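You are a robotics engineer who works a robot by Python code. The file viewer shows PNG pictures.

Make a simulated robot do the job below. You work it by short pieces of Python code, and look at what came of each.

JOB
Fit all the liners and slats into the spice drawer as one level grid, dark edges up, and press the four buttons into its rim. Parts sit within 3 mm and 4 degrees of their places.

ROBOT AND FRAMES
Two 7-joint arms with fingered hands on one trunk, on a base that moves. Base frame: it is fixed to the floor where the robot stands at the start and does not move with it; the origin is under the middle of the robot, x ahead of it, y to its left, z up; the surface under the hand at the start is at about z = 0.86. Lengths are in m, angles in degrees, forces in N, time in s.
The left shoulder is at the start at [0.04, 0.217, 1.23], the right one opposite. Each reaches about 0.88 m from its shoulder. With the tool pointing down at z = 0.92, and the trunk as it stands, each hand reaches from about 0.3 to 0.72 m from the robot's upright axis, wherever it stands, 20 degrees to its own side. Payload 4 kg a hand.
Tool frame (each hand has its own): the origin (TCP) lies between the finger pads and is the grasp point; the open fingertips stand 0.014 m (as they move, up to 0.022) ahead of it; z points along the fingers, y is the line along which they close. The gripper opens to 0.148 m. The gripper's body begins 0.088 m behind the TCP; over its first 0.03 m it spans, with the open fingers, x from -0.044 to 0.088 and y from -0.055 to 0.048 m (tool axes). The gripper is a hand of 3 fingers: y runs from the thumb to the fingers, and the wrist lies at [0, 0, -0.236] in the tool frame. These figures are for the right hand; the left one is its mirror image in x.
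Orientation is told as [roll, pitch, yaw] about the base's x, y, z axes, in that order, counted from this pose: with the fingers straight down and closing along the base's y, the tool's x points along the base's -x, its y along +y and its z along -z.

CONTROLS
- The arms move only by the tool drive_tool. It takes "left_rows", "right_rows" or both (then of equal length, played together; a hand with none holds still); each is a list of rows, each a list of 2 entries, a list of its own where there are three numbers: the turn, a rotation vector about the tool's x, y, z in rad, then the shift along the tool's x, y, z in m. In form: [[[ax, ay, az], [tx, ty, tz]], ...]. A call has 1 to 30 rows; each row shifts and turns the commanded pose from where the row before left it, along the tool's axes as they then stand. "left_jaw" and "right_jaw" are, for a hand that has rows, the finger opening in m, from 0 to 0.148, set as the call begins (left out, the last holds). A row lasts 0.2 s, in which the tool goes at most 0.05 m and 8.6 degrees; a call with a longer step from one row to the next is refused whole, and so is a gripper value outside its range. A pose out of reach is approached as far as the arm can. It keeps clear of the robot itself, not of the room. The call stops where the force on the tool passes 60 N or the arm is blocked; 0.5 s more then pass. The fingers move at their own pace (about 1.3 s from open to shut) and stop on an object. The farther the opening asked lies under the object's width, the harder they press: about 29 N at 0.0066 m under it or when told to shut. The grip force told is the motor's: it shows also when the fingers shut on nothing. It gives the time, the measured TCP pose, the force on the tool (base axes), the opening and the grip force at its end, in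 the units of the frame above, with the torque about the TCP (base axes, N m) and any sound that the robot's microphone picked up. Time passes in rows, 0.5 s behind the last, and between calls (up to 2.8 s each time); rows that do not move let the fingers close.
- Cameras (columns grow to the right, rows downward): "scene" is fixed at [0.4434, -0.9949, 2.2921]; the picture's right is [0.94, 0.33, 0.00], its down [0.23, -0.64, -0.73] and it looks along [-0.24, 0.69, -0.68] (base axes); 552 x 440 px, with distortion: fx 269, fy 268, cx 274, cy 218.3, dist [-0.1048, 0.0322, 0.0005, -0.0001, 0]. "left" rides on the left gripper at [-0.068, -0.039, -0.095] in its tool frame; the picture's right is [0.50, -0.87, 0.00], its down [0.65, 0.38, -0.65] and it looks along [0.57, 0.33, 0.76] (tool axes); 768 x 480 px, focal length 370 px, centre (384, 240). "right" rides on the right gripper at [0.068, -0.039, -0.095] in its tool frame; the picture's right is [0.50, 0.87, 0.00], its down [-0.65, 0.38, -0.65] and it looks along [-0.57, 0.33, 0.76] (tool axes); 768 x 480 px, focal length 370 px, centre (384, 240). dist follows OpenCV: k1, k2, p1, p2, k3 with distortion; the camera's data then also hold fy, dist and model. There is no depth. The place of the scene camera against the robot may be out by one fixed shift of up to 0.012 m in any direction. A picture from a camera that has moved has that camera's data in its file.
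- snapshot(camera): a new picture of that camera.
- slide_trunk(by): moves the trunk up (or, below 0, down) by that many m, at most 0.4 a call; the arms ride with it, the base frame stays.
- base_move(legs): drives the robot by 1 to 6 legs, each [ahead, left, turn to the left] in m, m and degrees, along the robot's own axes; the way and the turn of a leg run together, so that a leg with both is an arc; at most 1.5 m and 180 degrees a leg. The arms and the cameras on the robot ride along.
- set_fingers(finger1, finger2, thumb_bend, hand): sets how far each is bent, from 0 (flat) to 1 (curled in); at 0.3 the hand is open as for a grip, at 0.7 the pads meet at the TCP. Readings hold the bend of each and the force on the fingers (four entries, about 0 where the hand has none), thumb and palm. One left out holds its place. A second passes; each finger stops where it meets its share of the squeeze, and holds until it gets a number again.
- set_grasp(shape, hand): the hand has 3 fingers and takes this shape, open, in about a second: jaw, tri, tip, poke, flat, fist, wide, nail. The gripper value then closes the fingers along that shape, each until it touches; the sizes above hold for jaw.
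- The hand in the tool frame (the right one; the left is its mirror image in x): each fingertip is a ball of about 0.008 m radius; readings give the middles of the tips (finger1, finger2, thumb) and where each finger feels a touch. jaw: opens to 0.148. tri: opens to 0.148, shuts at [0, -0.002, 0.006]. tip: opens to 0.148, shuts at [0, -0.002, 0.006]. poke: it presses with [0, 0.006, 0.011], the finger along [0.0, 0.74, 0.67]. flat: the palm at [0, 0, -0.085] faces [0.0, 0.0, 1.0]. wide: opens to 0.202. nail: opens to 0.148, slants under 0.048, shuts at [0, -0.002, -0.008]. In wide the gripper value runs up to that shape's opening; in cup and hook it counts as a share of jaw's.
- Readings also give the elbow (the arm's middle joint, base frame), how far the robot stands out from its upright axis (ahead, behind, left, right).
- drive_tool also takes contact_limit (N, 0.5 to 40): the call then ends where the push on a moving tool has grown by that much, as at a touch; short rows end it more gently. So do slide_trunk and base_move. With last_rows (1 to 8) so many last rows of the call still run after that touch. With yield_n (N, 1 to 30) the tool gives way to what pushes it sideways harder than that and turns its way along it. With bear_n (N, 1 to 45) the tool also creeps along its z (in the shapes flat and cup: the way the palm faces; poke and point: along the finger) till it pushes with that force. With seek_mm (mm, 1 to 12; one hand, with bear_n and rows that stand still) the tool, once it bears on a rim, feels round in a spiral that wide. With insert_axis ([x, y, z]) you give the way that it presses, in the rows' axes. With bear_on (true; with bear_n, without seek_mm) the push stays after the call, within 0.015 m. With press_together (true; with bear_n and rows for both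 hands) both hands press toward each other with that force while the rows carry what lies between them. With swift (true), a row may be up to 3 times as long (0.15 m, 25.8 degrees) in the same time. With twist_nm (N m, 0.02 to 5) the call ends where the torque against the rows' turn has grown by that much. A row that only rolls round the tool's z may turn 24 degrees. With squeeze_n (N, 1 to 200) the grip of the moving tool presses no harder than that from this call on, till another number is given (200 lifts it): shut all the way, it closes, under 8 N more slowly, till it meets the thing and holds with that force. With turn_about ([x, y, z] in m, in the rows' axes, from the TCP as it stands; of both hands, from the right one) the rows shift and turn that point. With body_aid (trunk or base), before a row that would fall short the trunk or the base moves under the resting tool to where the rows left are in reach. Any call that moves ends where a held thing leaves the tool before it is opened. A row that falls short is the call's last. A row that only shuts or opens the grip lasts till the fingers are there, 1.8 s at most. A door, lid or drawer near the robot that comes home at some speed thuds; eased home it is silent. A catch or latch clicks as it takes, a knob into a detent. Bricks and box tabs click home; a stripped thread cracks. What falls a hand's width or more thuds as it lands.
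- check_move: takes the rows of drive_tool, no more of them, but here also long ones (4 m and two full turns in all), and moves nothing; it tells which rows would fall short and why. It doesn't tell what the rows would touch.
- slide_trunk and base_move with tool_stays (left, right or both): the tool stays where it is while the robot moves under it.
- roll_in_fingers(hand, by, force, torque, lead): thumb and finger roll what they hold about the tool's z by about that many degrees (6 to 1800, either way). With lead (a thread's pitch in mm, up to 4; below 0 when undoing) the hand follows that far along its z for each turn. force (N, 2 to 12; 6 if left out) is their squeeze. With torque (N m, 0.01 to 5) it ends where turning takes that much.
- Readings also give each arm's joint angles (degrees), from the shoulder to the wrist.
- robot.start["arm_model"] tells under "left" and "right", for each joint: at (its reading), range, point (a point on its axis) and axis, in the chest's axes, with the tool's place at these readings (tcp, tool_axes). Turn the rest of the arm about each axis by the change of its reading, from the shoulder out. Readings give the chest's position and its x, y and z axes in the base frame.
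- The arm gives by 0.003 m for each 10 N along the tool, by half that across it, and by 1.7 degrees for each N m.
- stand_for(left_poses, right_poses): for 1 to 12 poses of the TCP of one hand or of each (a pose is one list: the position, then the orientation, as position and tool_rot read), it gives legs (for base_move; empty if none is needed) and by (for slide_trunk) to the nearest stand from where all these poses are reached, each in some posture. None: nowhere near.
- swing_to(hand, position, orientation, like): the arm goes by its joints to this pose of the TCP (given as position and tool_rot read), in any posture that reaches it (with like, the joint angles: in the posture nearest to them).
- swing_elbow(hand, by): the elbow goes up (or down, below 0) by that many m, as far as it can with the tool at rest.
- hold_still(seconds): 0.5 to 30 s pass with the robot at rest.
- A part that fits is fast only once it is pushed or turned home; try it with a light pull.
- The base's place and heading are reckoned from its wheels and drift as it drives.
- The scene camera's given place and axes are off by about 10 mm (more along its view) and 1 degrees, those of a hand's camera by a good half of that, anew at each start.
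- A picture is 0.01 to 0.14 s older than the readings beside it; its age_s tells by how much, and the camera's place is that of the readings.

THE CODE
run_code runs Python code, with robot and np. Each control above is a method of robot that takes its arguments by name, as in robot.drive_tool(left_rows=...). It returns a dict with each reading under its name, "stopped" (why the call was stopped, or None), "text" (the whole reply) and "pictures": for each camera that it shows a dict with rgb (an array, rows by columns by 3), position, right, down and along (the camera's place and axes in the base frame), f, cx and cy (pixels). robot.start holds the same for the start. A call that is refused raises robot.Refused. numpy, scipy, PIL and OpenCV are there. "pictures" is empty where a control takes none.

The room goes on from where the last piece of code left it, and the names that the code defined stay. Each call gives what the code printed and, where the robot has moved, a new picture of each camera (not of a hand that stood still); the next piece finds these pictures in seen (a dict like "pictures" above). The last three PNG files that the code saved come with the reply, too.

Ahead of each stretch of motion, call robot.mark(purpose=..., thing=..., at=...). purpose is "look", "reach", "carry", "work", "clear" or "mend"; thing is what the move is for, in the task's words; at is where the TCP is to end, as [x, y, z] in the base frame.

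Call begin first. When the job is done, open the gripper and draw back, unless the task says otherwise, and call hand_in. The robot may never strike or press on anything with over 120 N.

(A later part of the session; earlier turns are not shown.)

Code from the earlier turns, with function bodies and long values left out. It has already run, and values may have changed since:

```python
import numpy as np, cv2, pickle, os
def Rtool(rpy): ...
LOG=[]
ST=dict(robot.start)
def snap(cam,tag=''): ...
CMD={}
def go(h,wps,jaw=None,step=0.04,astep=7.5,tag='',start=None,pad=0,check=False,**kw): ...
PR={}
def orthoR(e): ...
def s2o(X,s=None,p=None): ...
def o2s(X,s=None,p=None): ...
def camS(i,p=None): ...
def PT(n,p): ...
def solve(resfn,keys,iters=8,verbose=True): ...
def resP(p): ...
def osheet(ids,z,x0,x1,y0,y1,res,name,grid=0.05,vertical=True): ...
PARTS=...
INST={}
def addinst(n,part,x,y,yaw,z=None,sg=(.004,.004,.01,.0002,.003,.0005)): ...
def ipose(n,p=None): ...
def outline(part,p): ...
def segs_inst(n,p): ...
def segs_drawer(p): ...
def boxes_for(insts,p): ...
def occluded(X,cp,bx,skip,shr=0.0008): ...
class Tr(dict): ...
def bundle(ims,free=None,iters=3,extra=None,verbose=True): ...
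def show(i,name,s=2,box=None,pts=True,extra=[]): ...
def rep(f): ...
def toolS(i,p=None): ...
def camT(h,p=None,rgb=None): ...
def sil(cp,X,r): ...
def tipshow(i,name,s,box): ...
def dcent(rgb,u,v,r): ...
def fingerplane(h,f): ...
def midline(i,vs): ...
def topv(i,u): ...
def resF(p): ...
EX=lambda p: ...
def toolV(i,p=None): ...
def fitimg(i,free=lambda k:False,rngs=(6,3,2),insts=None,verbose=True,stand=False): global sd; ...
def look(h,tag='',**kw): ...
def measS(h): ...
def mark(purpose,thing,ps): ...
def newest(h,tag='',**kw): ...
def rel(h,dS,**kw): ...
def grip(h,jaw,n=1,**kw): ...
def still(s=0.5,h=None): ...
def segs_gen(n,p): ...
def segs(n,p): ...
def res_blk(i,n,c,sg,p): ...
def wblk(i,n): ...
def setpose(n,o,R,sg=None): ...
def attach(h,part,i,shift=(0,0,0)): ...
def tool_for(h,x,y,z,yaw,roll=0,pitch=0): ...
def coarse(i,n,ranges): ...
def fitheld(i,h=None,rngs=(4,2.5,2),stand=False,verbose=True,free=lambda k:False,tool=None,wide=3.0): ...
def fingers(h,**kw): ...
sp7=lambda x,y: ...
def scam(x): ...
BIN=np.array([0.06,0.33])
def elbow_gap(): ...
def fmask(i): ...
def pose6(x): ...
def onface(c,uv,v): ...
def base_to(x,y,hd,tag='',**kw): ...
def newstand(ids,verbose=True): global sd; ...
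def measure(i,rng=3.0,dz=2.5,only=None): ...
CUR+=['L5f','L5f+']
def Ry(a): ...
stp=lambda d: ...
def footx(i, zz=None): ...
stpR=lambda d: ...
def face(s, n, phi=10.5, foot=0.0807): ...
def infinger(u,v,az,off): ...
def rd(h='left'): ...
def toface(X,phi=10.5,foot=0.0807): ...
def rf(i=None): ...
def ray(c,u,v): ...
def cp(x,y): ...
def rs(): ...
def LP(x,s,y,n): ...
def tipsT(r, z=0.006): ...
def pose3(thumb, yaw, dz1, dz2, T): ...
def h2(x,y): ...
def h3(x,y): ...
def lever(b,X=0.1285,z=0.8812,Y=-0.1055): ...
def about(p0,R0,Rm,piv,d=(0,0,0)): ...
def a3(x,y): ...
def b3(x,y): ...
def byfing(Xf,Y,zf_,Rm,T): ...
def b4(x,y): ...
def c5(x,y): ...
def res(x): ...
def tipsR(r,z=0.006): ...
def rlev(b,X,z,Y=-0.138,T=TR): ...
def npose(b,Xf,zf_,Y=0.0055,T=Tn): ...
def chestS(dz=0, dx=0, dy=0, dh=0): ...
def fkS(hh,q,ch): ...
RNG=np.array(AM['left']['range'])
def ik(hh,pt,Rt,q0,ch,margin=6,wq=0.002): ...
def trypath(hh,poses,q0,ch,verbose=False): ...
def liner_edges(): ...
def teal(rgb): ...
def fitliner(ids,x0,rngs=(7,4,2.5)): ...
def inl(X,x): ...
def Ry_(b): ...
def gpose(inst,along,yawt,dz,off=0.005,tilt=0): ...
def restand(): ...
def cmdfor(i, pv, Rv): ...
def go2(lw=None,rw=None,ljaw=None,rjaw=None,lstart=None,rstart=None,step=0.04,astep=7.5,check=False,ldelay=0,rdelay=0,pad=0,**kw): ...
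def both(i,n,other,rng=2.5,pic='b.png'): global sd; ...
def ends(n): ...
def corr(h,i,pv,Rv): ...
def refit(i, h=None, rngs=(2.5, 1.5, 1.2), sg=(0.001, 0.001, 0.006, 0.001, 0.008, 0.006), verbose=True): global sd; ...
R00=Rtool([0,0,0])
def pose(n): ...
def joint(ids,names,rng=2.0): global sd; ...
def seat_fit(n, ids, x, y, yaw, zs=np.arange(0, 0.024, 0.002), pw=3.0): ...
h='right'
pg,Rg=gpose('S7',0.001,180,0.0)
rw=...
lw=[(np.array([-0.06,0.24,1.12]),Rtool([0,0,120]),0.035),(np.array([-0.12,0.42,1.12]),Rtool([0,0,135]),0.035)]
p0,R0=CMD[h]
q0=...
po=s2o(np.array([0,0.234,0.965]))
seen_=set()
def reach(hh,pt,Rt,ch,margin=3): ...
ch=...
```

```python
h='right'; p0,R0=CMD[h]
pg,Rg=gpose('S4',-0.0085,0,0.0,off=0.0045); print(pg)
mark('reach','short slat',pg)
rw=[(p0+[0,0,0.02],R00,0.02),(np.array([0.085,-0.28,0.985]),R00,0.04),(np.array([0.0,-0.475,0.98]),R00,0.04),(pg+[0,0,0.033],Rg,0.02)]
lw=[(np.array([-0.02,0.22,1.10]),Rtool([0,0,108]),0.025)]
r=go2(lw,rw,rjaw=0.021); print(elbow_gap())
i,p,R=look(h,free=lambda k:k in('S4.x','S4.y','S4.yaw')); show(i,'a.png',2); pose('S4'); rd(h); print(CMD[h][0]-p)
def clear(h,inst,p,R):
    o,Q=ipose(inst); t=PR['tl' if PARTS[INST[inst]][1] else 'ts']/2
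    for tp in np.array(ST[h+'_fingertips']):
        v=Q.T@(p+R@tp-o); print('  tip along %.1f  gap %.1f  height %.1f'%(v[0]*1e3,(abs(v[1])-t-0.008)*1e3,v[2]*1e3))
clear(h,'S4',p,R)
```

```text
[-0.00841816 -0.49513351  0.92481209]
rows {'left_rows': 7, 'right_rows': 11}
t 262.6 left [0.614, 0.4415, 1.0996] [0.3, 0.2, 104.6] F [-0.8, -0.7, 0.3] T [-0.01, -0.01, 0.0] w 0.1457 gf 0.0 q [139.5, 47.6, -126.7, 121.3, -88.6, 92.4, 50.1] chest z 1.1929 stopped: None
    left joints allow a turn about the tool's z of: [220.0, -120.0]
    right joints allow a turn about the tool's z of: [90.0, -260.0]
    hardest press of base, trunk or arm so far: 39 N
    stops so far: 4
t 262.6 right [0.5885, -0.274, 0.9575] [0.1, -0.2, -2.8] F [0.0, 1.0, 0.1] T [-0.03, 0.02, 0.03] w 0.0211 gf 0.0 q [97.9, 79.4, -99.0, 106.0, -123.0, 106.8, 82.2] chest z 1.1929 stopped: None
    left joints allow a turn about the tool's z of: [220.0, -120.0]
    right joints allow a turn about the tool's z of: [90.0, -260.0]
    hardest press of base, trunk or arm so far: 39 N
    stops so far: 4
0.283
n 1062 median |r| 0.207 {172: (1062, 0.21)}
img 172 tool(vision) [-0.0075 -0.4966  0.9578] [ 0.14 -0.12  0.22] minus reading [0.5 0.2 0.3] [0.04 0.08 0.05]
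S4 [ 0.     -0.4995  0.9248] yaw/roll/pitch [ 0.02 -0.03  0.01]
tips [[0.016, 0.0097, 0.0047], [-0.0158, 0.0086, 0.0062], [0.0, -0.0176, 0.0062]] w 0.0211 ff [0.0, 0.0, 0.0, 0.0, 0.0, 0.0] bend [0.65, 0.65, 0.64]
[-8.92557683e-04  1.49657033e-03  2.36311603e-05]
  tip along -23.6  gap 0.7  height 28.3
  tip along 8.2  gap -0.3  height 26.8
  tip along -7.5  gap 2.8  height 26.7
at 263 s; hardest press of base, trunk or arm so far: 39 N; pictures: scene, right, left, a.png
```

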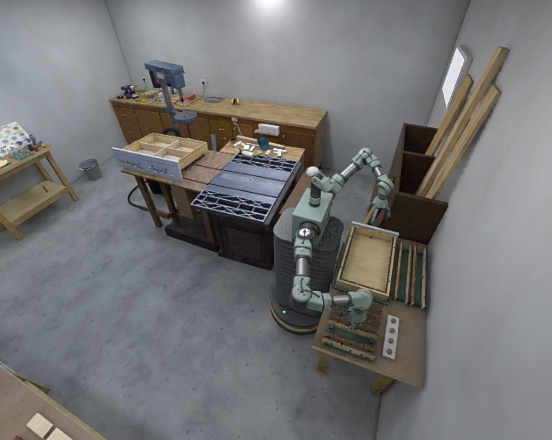

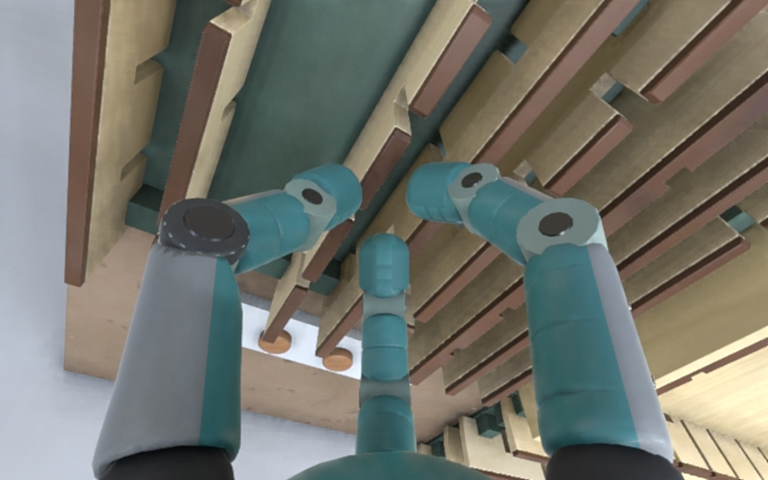

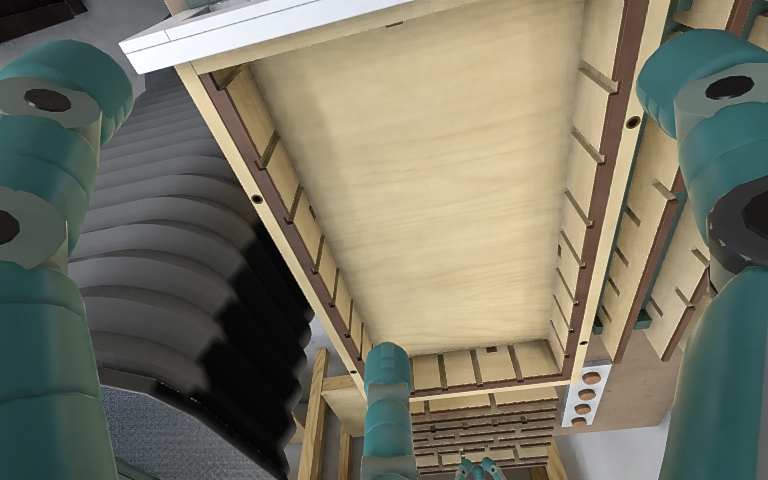

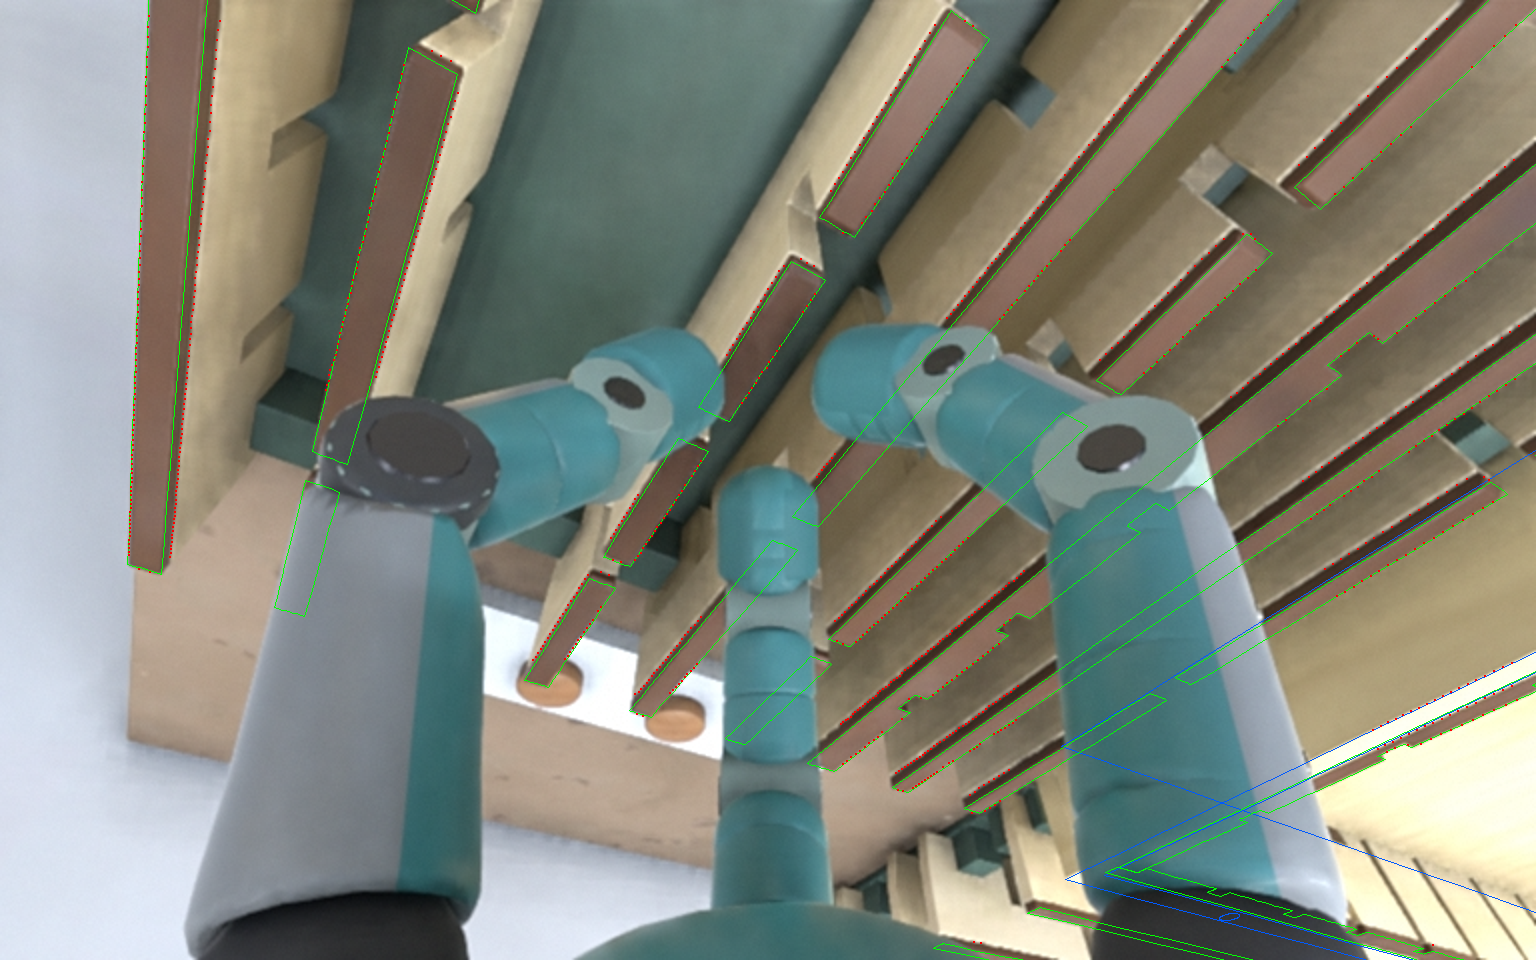

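```python
def grip(h,inst,p,along,yawt,off,dz=-0.0015,nums=(0.66,0.66,0.72),side=0.003,tilt=0,pic=True):
    pc,Rc=CMD[h]; d=pc-p
    pg,Rg=gpose(inst,along,yawt,dz,off=off,tilt=tilt); yv=Rtool([0,0,yawt])[:,1]
    r=go(h,[(pg+d+[0,0,0.020],Rc,0.005),(pg+d+[0,0,0.004],Rc,0.005),(pg+d-side*yv,Rc,0.005)],start=CMD[h],contact_limit=6)
    rd(h)
    if r['stopped']: return None
    r=fingers(h,finger1=nums[0],finger2=nums[1],thumb_bend=nums[2])
    e=snap(h); i=e['id']; fitimg(i,insts=[c for c in CUR if c!=inst],verbose=False)
    p,R=toolV(i); o,Q=ipose(inst); tp=np.array(ST[h+'_fingertips']); mid=p+R@((tp[0]+tp[1])/4+tp[2]/2)
    attach(h,inst,i,shift=Q[:,1]*((mid-o)@Q[:,1])); n=fitheld(i,wide=1.5)
    if pic: show(i,'a.png',2)
    return i,n
i,n=grip(h,'S4',p,-0.0088,0,0.0042)
```

```text
t 264.8 right [0.5866, -0.2767, 0.9225] [0.1, -0.2, -2.8] F [-0.2, 0.1, -0.3] T [0.03, 0.0, 0.03] w 0.0211 gf 0.0 q [93.0, 79.4, -100.5, 105.5, -121.9, 98.8, 85.6] chest z 1.1976 stopped: None
    right joints allow a turn about the tool's z of: [90.0, -260.0]
    hardest press of base, trunk or arm so far: 39 N
    stops so far: 4
tips [[0.016, 0.0097, 0.0047], [-0.0158, 0.0086, 0.0062], [0.0, -0.0176, 0.0062]] w 0.0211 ff [0.1, 0.0, 0.0, 0.0, 0.0, 0.1] bend [0.65, 0.65, 0.64]
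t 266.1 right [0.5878, -0.2746, 0.924] [0.1, -0.2, -2.8] F [0.2, 1.4, 1.1] T [0.02, -0.02, -0.03] w 0.0075 gf 22.8 q [93.0, 79.4, -100.4, 105.5, -121.9, 98.9, 85.5] chest z 1.1976 stopped: None
    hardest press of base, trunk or arm so far: 39 N
    stops so far: 4
   tips [[0.014, 0.0101, 0.0081], [-0.0136, 0.0099, 0.007], [0.0001, -0.0083, 0.0062]] ff [11.8, 11.6, 0.1, 0.0, 22.7, 0.0] bend [0.65, 0.65, 0.7] [[0.014, 0.0049, 0.0071], [-0.0141, 0.0051, 0.0069], [-0.0001, -0.0024, 0.0063]]
  coarse 0.49 (array([ 0. , -0.3]), 0.0005) 0.52 [-0.2  0. ] [ 0.0004 -0.001   0.001 ]
n 1096 median |r| 0.250 {173: (1096, 0.25)}
img 173 tool(vision) [-0.009  -0.4988  0.924 ] [ 0.1  -0.16  0.15] minus reading [-0.3 -1.3  0. ] [-0.    0.04 -0.03]
  held S4h173 at [ 9.000e-04 -4.971e-01  9.238e-01] yaw/roll/pitch [-0.19 -2.38 -0.35] sd [0.06, 0.05, 0.09, 0.04, 0.11, 0.09] in tool [-0.0099  0.0017  0.0002] n [139, 111]
at 266 s; hardest press of base, trunk or arm so far: 39 N; pictures: scene, right, a.png
```

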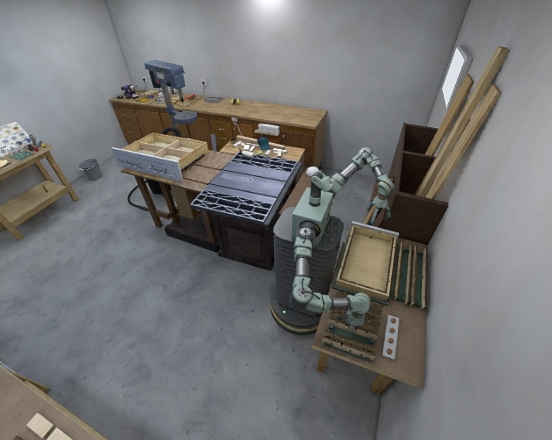

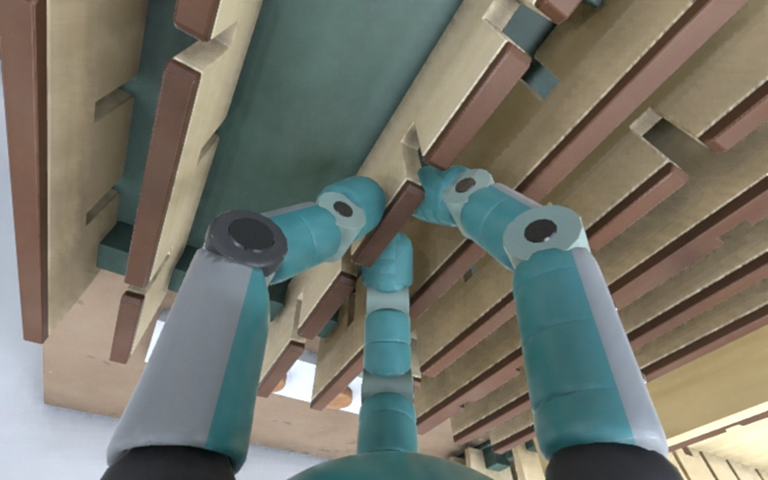

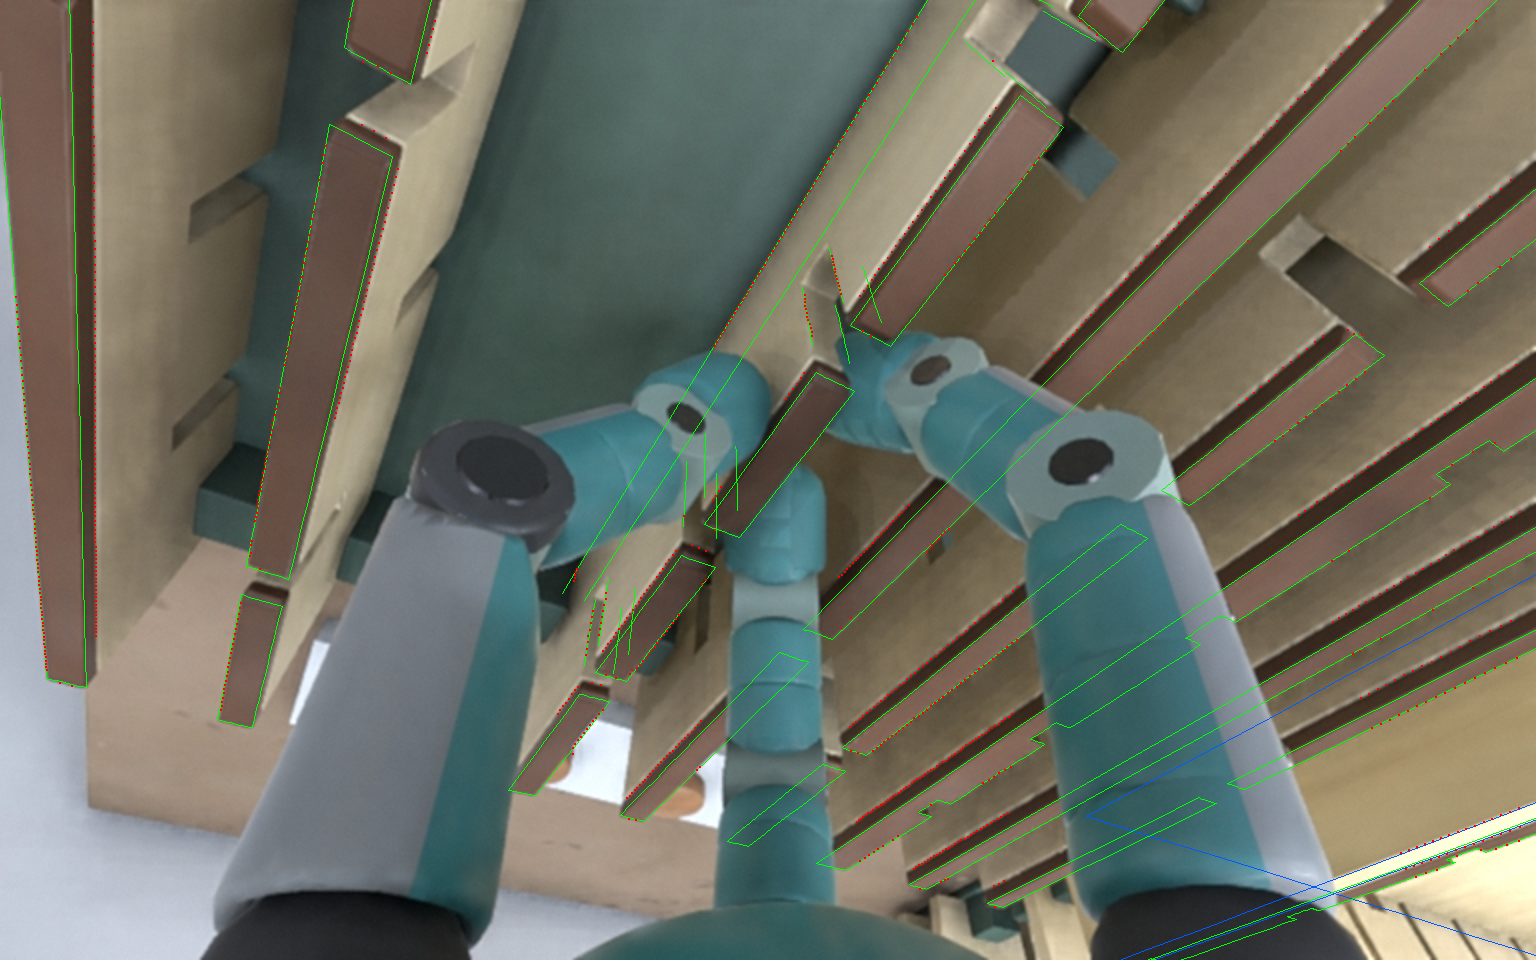

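```python
def carry(h,x,y,yaw,name,via=None,zc=1.016,zend=0.998,lift=0.07,astep=7.5,other=None,**kw):
    p0,R0=CMD[h]
    pv,Rv=tool_for(h,x,y,zend,yaw)
    mark('carry',name,pv-[0,0,0.055])
    u=pv-p0; u[2]=0; u/=np.linalg.norm(u)
    wps=[(p0+[0,0,0.008],R0,0.008),(p0+[0,0,lift],R0,0.021)]
    if via is None:
        q=p0+u*0.02; q[2]=zc; wps.append((q,R0,0.03))
    else: wps+=via
    q=pv-u*0.03; q[2]=pv[2]+zc-zend-0.002
    wps+=[(q,Rv,0.042),(pv-u*0.006+[0,0,0.008],Rv,0.03),(pv,Rv,0.012)]
    r=go(h,wps,start=(p0,R0),astep=astep,**kw); rd(h)
    e=snap(h); i=e['id']; n=fitheld(i); show(i,'a.png',2); ends(n)
    return i,n
i,n=carry(h,0,-0.0079,0,'short slat')
j=both(i,n,'left'); ends(n)
```

```text
t 271.0 right [0.6112, 0.2093, 0.9973] [2.6, 0.0, -2.4] F [-0.1, 0.2, -0.7] T [0.0, 0.05, 0.0] w 0.0074 gf 22.6 q [94.1, 14.7, -86.2, 111.8, -120.6, 110.1, 151.1] chest z 1.1899 stopped: None
    right joints allow a turn about the tool's z of: [50.0, -330.0]
    hardest press of base, trunk or arm so far: 39 N
    stops so far: 4
tips [[0.014, 0.0101, 0.0081], [-0.0141, 0.0089, 0.0076], [0.0001, -0.0083, 0.0062]] w 0.0074 ff [11.4, 11.7, 0.1, 0.0, 23.4, 0.0] bend [0.65, 0.65, 0.7]
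right_touch: [[0.0141, 0.0041, 0.0075], [-0.014, 0.0038, 0.0071], [-0.001, -0.0036, 0.0064]]
  coarse 0.56 (array([0. , 0.2]), -0.0005) 0.56 [0. 0.] [0. 0. 0.]
n 1011 median |r| 0.242 {174: (1011, 0.24)}
img 174 tool(vision) [-0.0103 -0.0131  0.9985] [2.56 0.1  0.6 ] minus reading [ 0.1 -0.   1.2] [-0.04  0.1   0.02]
  held S4h174 at [-1.000e-04 -1.140e-02  9.981e-01] yaw/roll/pitch [ 0.24 -1.21  0.28] sd [0.07, 0.14, 0.11, 0.05, 0.13, 0.08] in tool [-0.0102  0.0015  0.0005] n [153, 84]
bottom ends [-0.1321 -0.0133  0.9387] [ 0.1313 -0.0122  0.9374]
n 2382 median |r| 0.320 {174: (1011, 0.24), 175: (1371, 0.39)}
both [-2.000e-04 -1.180e-02  9.984e-01] [ 0.25 -1.12  0.28] [0.07, 0.12, 0.09, 0.04, 0.13, 0.06] [63, 57]
bottom ends [-0.1322 -0.0136  0.9391] [ 0.1312 -0.0124  0.9378]
at 271 s; hardest press of base, trunk or arm so far: 39 N; pictures: scene, right, a.png, b.png
```

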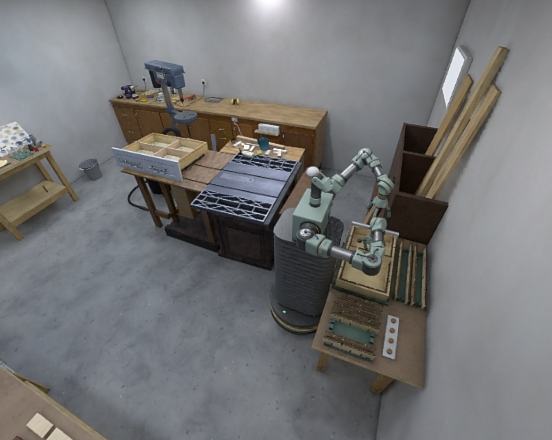

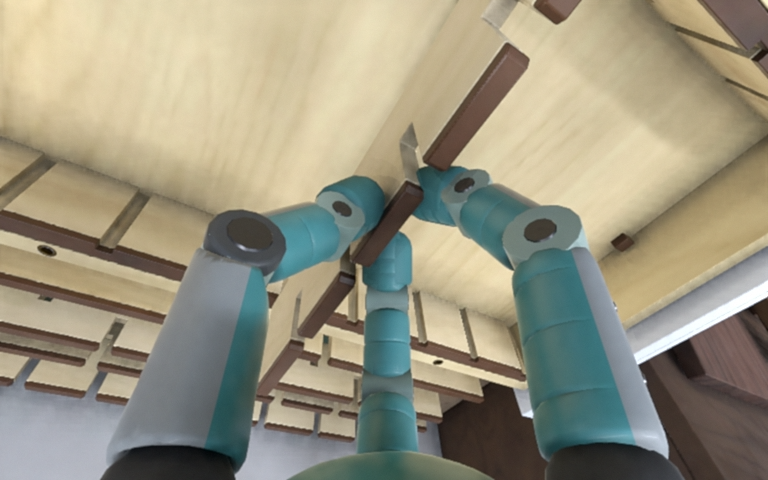

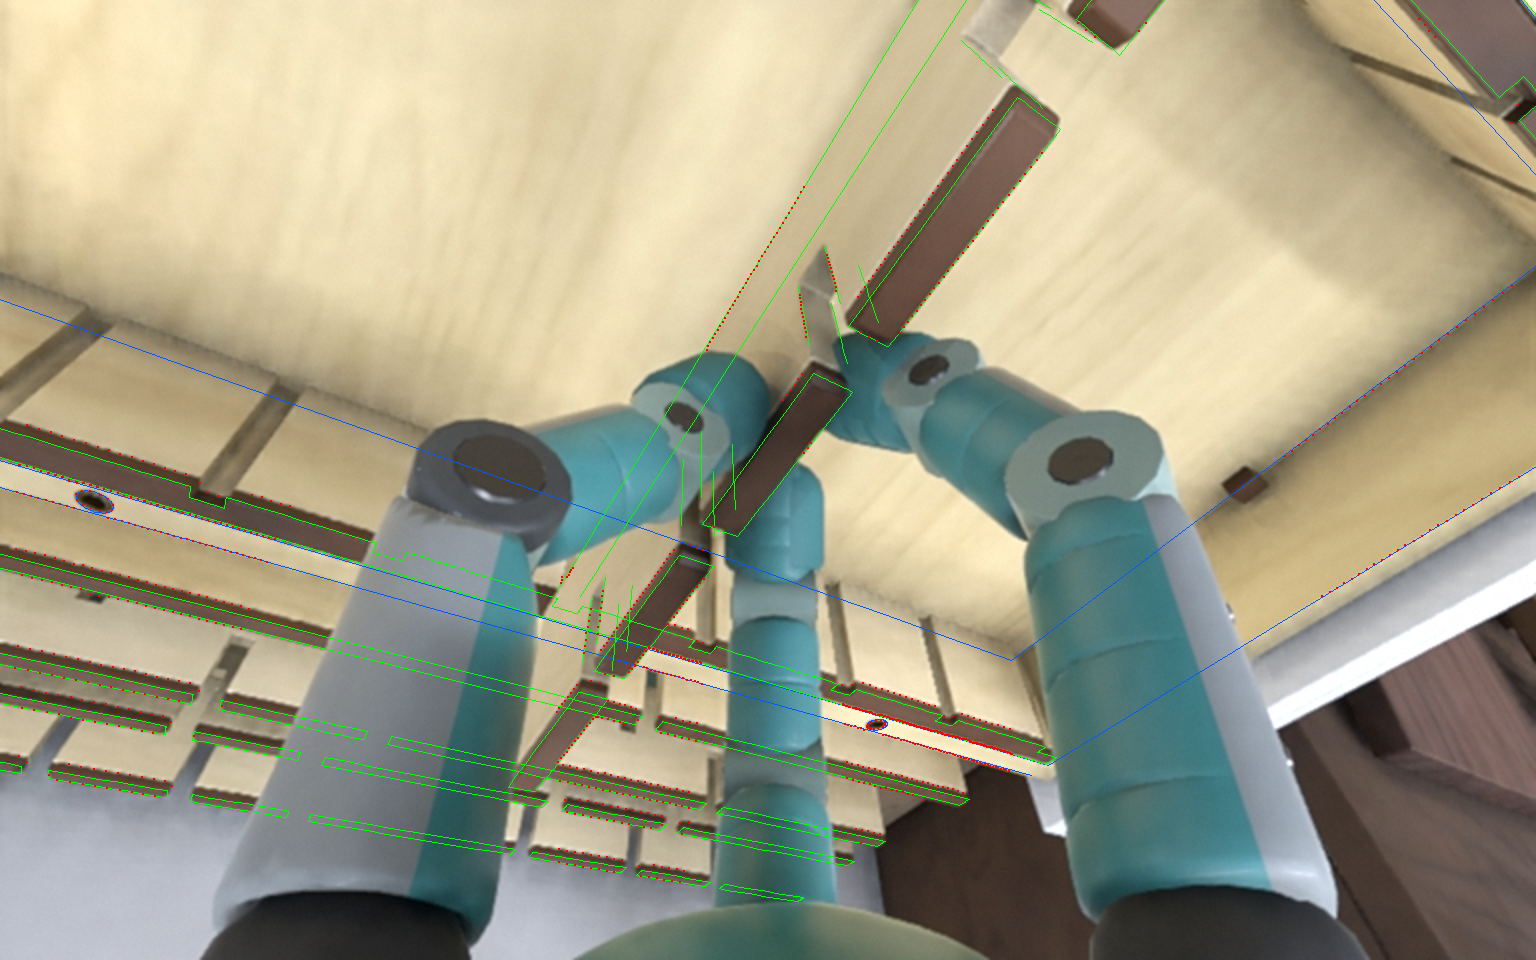

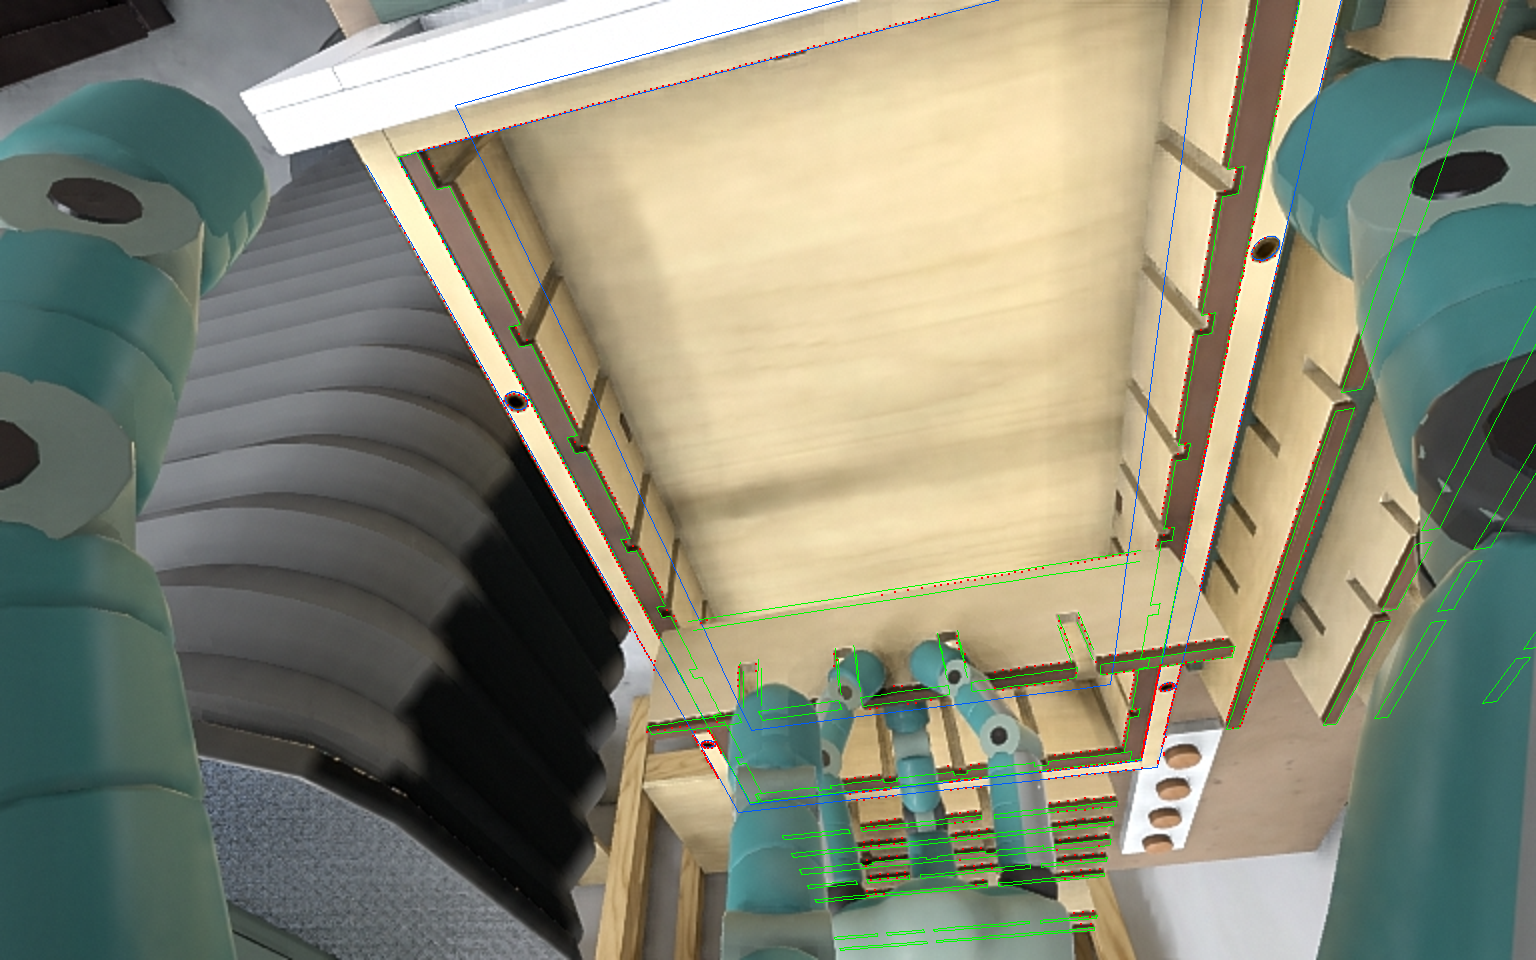

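```python
def enter(h,i,x,y,yaw,z0=0.9955,z1=0.978,lim=2.5,**kw):
    pa,Ra=corr(h,i,*tool_for(h,x,y,z0,yaw,**kw))
    r=go(h,[(pa,Ra,0.003),(pa+[0,0,-0.002],Ra,0.001),(pa+[0,0,z1-z0],Ra,0.003)],start=CMD[h],contact_limit=lim)
    rd(h); e=snap(h); i=e['id']; n=refit(i); ends(n); show(i,'a.png',2); return i,n,r
i,n,r=enter(h,i,0,-0.0079,0)
j=both(i,n,'left',pic=None); ends(n); show(j,'b.png',4,box=(300,230,680,420))
```

```text
t 273.4 right [0.6122, 0.2135, 0.9773] [3.6, -0.3, -2.9] F [0.5, -0.2, 0.2] T [0.0, 0.02, -0.05] w 0.0074 gf 23.2 q [91.5, 14.8, -87.0, 112.5, -123.0, 108.1, 152.9] chest z 1.1899 stopped: None
    right joints allow a turn about the tool's z of: [50.0, -330.0]
    hardest press of base, trunk or arm so far: 39 N
    stops so far: 4
tips [[0.014, 0.0101, 0.0081], [-0.0141, 0.0089, 0.0076], [0.0001, -0.0083, 0.0062]] w 0.0074 ff [11.6, 11.6, 0.0, 0.1, 23.3, 0.0] bend [0.65, 0.65, 0.7]
right_touch: [[0.0144, 0.0042, 0.0074], [-0.0134, 0.0042, 0.0076], [-0.0003, -0.0043, 0.0061]]
n 978 median |r| 0.252 {176: (978, 0.25)}
img 176 tool(vision) [-0.01   -0.009   0.9782] [ 3.59 -0.18  0.15] minus reading [-0.3 -0.2  0.9] [-0.01  0.12  0.07]
  held S4h176 at [ 3.000e-04 -7.500e-03  9.779e-01] yaw/roll/pitch [-0.35 -0.15  0.16] in tool [-0.0102  0.0014  0.0004] n [153, 80]
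bottom ends [-0.1316 -0.0068  0.9183] [ 0.1318 -0.0084  0.9175]
n 2454 median |r| 0.333 {176: (978, 0.28), 177: (1476, 0.4)}
both [-2.000e-04 -8.300e-03  9.789e-01] [-0.1  -0.07  0.61] [0.09, 0.13, 0.09, 0.03, 0.13, 0.04] [89, 84]
bottom ends [-0.1325 -0.0082  0.9203] [ 0.1309 -0.0086  0.9175]
at 273 s; hardest press of base, trunk or arm so far: 39 N; pictures: scene, right, a.png, b.png
```

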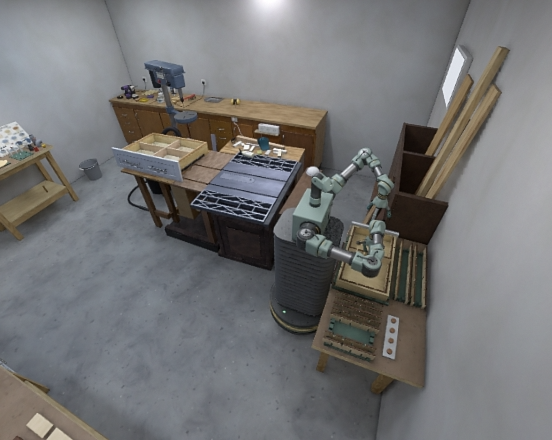

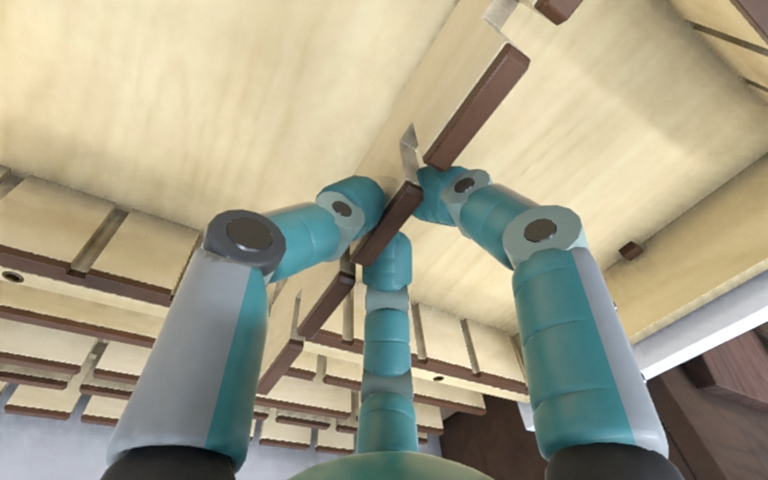

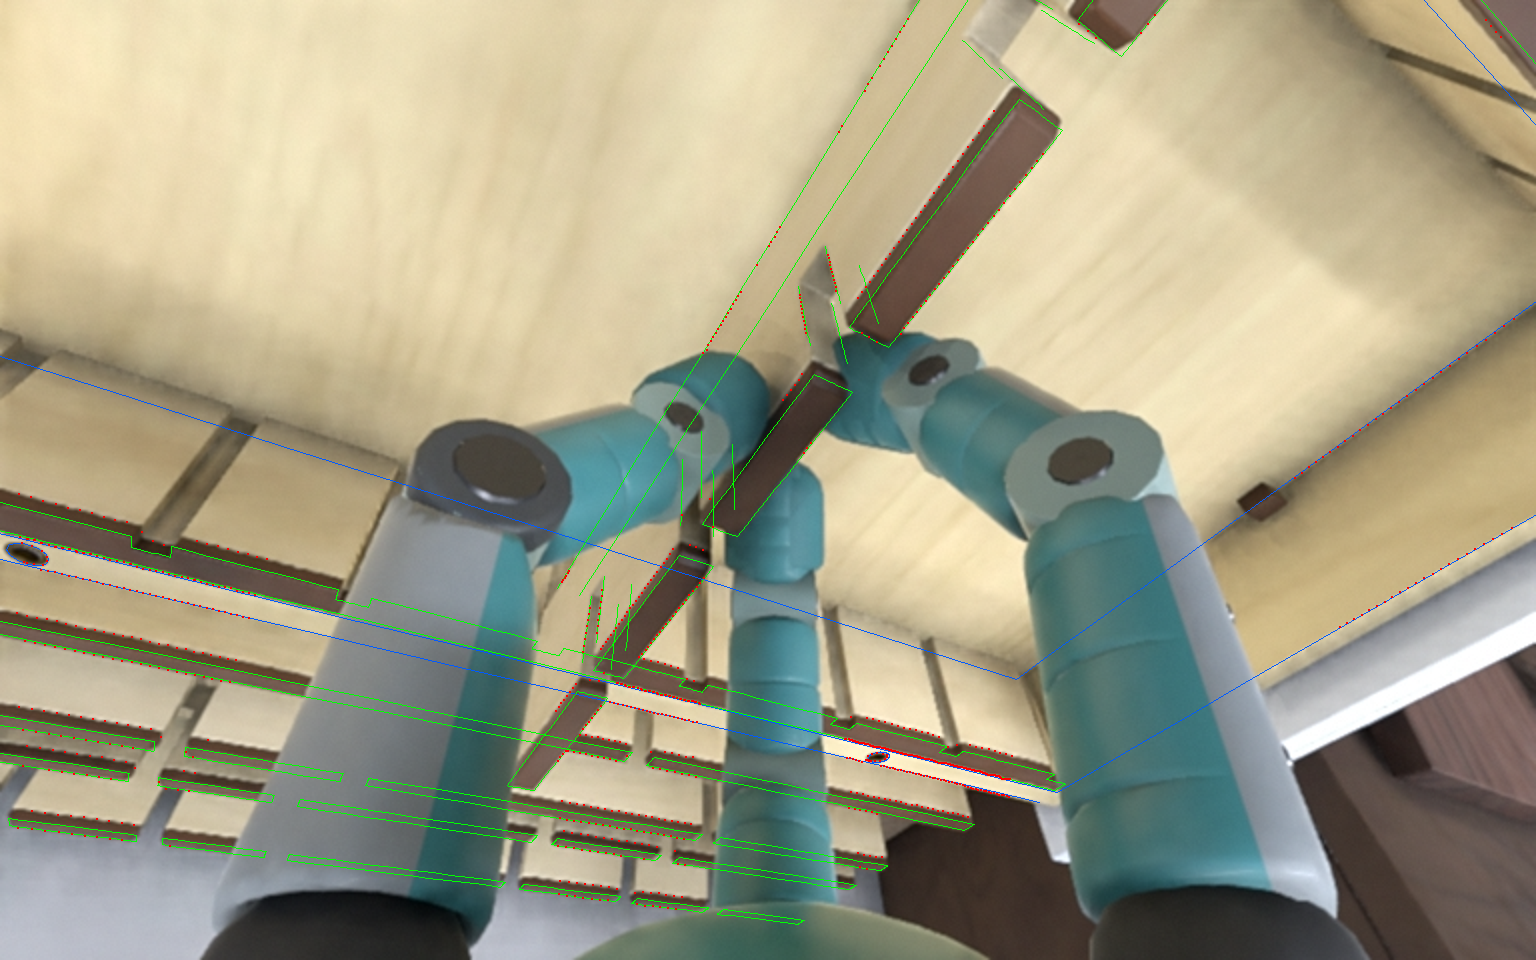

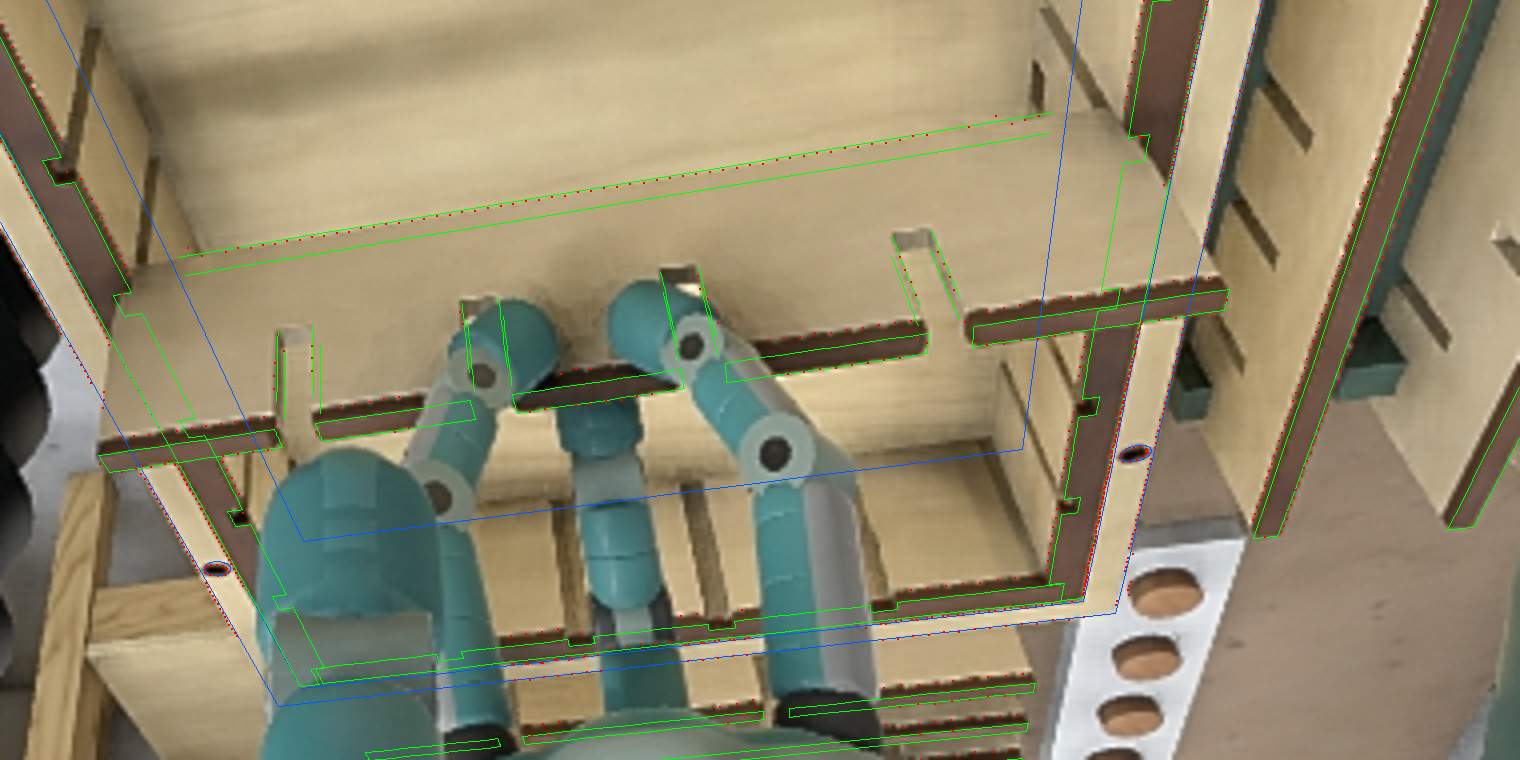

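```python
pa,Ra=corr(h,i,*tool_for(h,0.0,-0.0081,0.9315,0))
r=go(h,[(pa,Ra,0.005)],start=CMD[h],contact_limit=4); rd(h)
e=snap(h); i=e['id']; n=refit(i); ends(n); show(i,'a.png',2)
chC=chestS(dy=-0.232)
q0=ST['left_joint angles']
for y1,y2 in ((180,0),(0,180)):
    print(y1,y2)
    P=[(np.array([-0.02,-0.015,1.10]),Rtool([0,0,108])),(np.array([0,-0.2,1.03]),Rtool([0,0,(108+y1)/2])),(np.array([0,-0.395,0.925]),Rtool([0,0,y1])),(np.array([0,-0.395,1.01]),Rtool([0,0,y1])),(np.array([0,-0.15,1.03]),Rtool([0,0,90])),(np.array([0,0.08,1.03]),Rtool([0,0,y2])),(np.array([0,0.234,1.02]),Rtool([0,0,y2])),(np.array([0,0.234,0.96]),Rtool([0,0,y2]))]
    trypath('left',P,q0,chC,verbose=True)
```

```text
t 275.6 right [0.6123, 0.2144, 0.9479] [3.6, -0.6, -2.9] F [1.1, -2.1, -1.9] T [-0.05, 0.03, 0.02] w 0.0084 gf 18.8 q [88.5, 14.7, -89.2, 112.5, -126.2, 106.1, 154.0] chest z 1.1899 stopped: stopped in row 8 (right hand): the force on the tool changed by as much as was asked; the commanded pose now lies on the row's line, as far along as the tool got
    right joints allow a turn about the tool's z of: [40.0, -330.0]
    hardest press of base, trunk or arm so far: 39 N
    stops so far: 4
    stopped in row 8 (right hand): the force on the tool changed by as much as was asked; the commanded pose now lies on the row's line, as far along as the tool got
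tips [[0.0142, 0.011, 0.0042], [-0.0139, 0.0104, 0.0046], [-0.0001, -0.0065, 0.0049]] w 0.0084 ff [9.0, 8.9, 0.1, 0.1, 20.2, 0.0] bend [0.65, 0.65, 0.69]
right_touch: [[0.0146, 0.0054, 0.0048], [-0.0139, 0.0045, 0.005], [-0.0003, -0.0024, 0.0052]]
n 837 median |r| 0.353 {178: (837, 0.35)}
img 178 tool(vision) [-0.0085 -0.0087  0.9489] [ 3.5  -0.58  0.1 ] minus reading [ 1.1 -0.9  1. ] [-0.1   0.02  0.02]
  held S4h178 at [ 8.000e-04 -6.700e-03  9.507e-01] yaw/roll/pitch [-0.14 -0.74  0.16] in tool [-0.0094  0.0022 -0.0016] n [79, 92]
bottom ends [-0.131  -0.0071  0.8911] [ 0.1324 -0.0078  0.8904]
180 0
[ 139.   46. -126.  121.  -88.   92.   51.] 0.0 0.0 [-0.178  0.211  1.383]
[ 122.   19. -116.  113.  -88.   78.  115.] 0.0 0.0 [-0.06   0.054  1.366]
[ 106.  -12. -116.   86.  -91.   75.  159.] 0.0 0.0 [-0.029 -0.142  1.275]
[ 115.  -11. -110.   85.  -86.   83.  153.] 0.0 0.0 [-0.043 -0.132  1.328]
[ 123.   26. -118.  117.  -90.   80.   57.] 0.0 0.0 [-0.076  0.101  1.363]
[ 138.   56. -141.  117.  -96.   86.  -68.] 0.0 0.0 [-0.204  0.256  1.339]
[ 140.   73. -141.  101. -110.  103. -101.] 0.0 0.0 [-0.269  0.307  1.272]
[ 131.   74. -141.  102. -109.   93.  -95.] 0.0 0.0 [-0.263  0.31   1.251]
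0 180
[ 139.   46. -126.  121.  -88.   92.   51.] 0.0 0.0 [-0.178  0.211  1.383]
[ 121.   19. -115.  113.  -89.   79.   25.] 0.0 0.0 [-0.059  0.055  1.363]
[ 106.  -12. -115.   86.  -91.   75.  -21.] 0.0 0.0 [-0.028 -0.142  1.275]
[ 114.  -11. -110.   85.  -86.   83.  -27.] 0.0 0.0 [-0.043 -0.131  1.328]
[ 122.   27. -117.  117.  -91.   81.   57.] 0.0 0.0 [-0.074  0.103  1.358]
[ 131.   60. -129.  117. -103.   95.  110.] 0.0 0.0 [-0.202  0.268  1.308]
[ 139.   73. -140.  101. -110.  104.   79.] 0.0 0.0 [-0.269  0.308  1.27 ]
[ 131.   74. -140.  102. -110.   93.   85.] 0.0 0.0 [-0.263  0.31   1.25 ]
at 276 s; hardest press of base, trunk or arm so far: 39 N; pictures: scene, right, a.png
```

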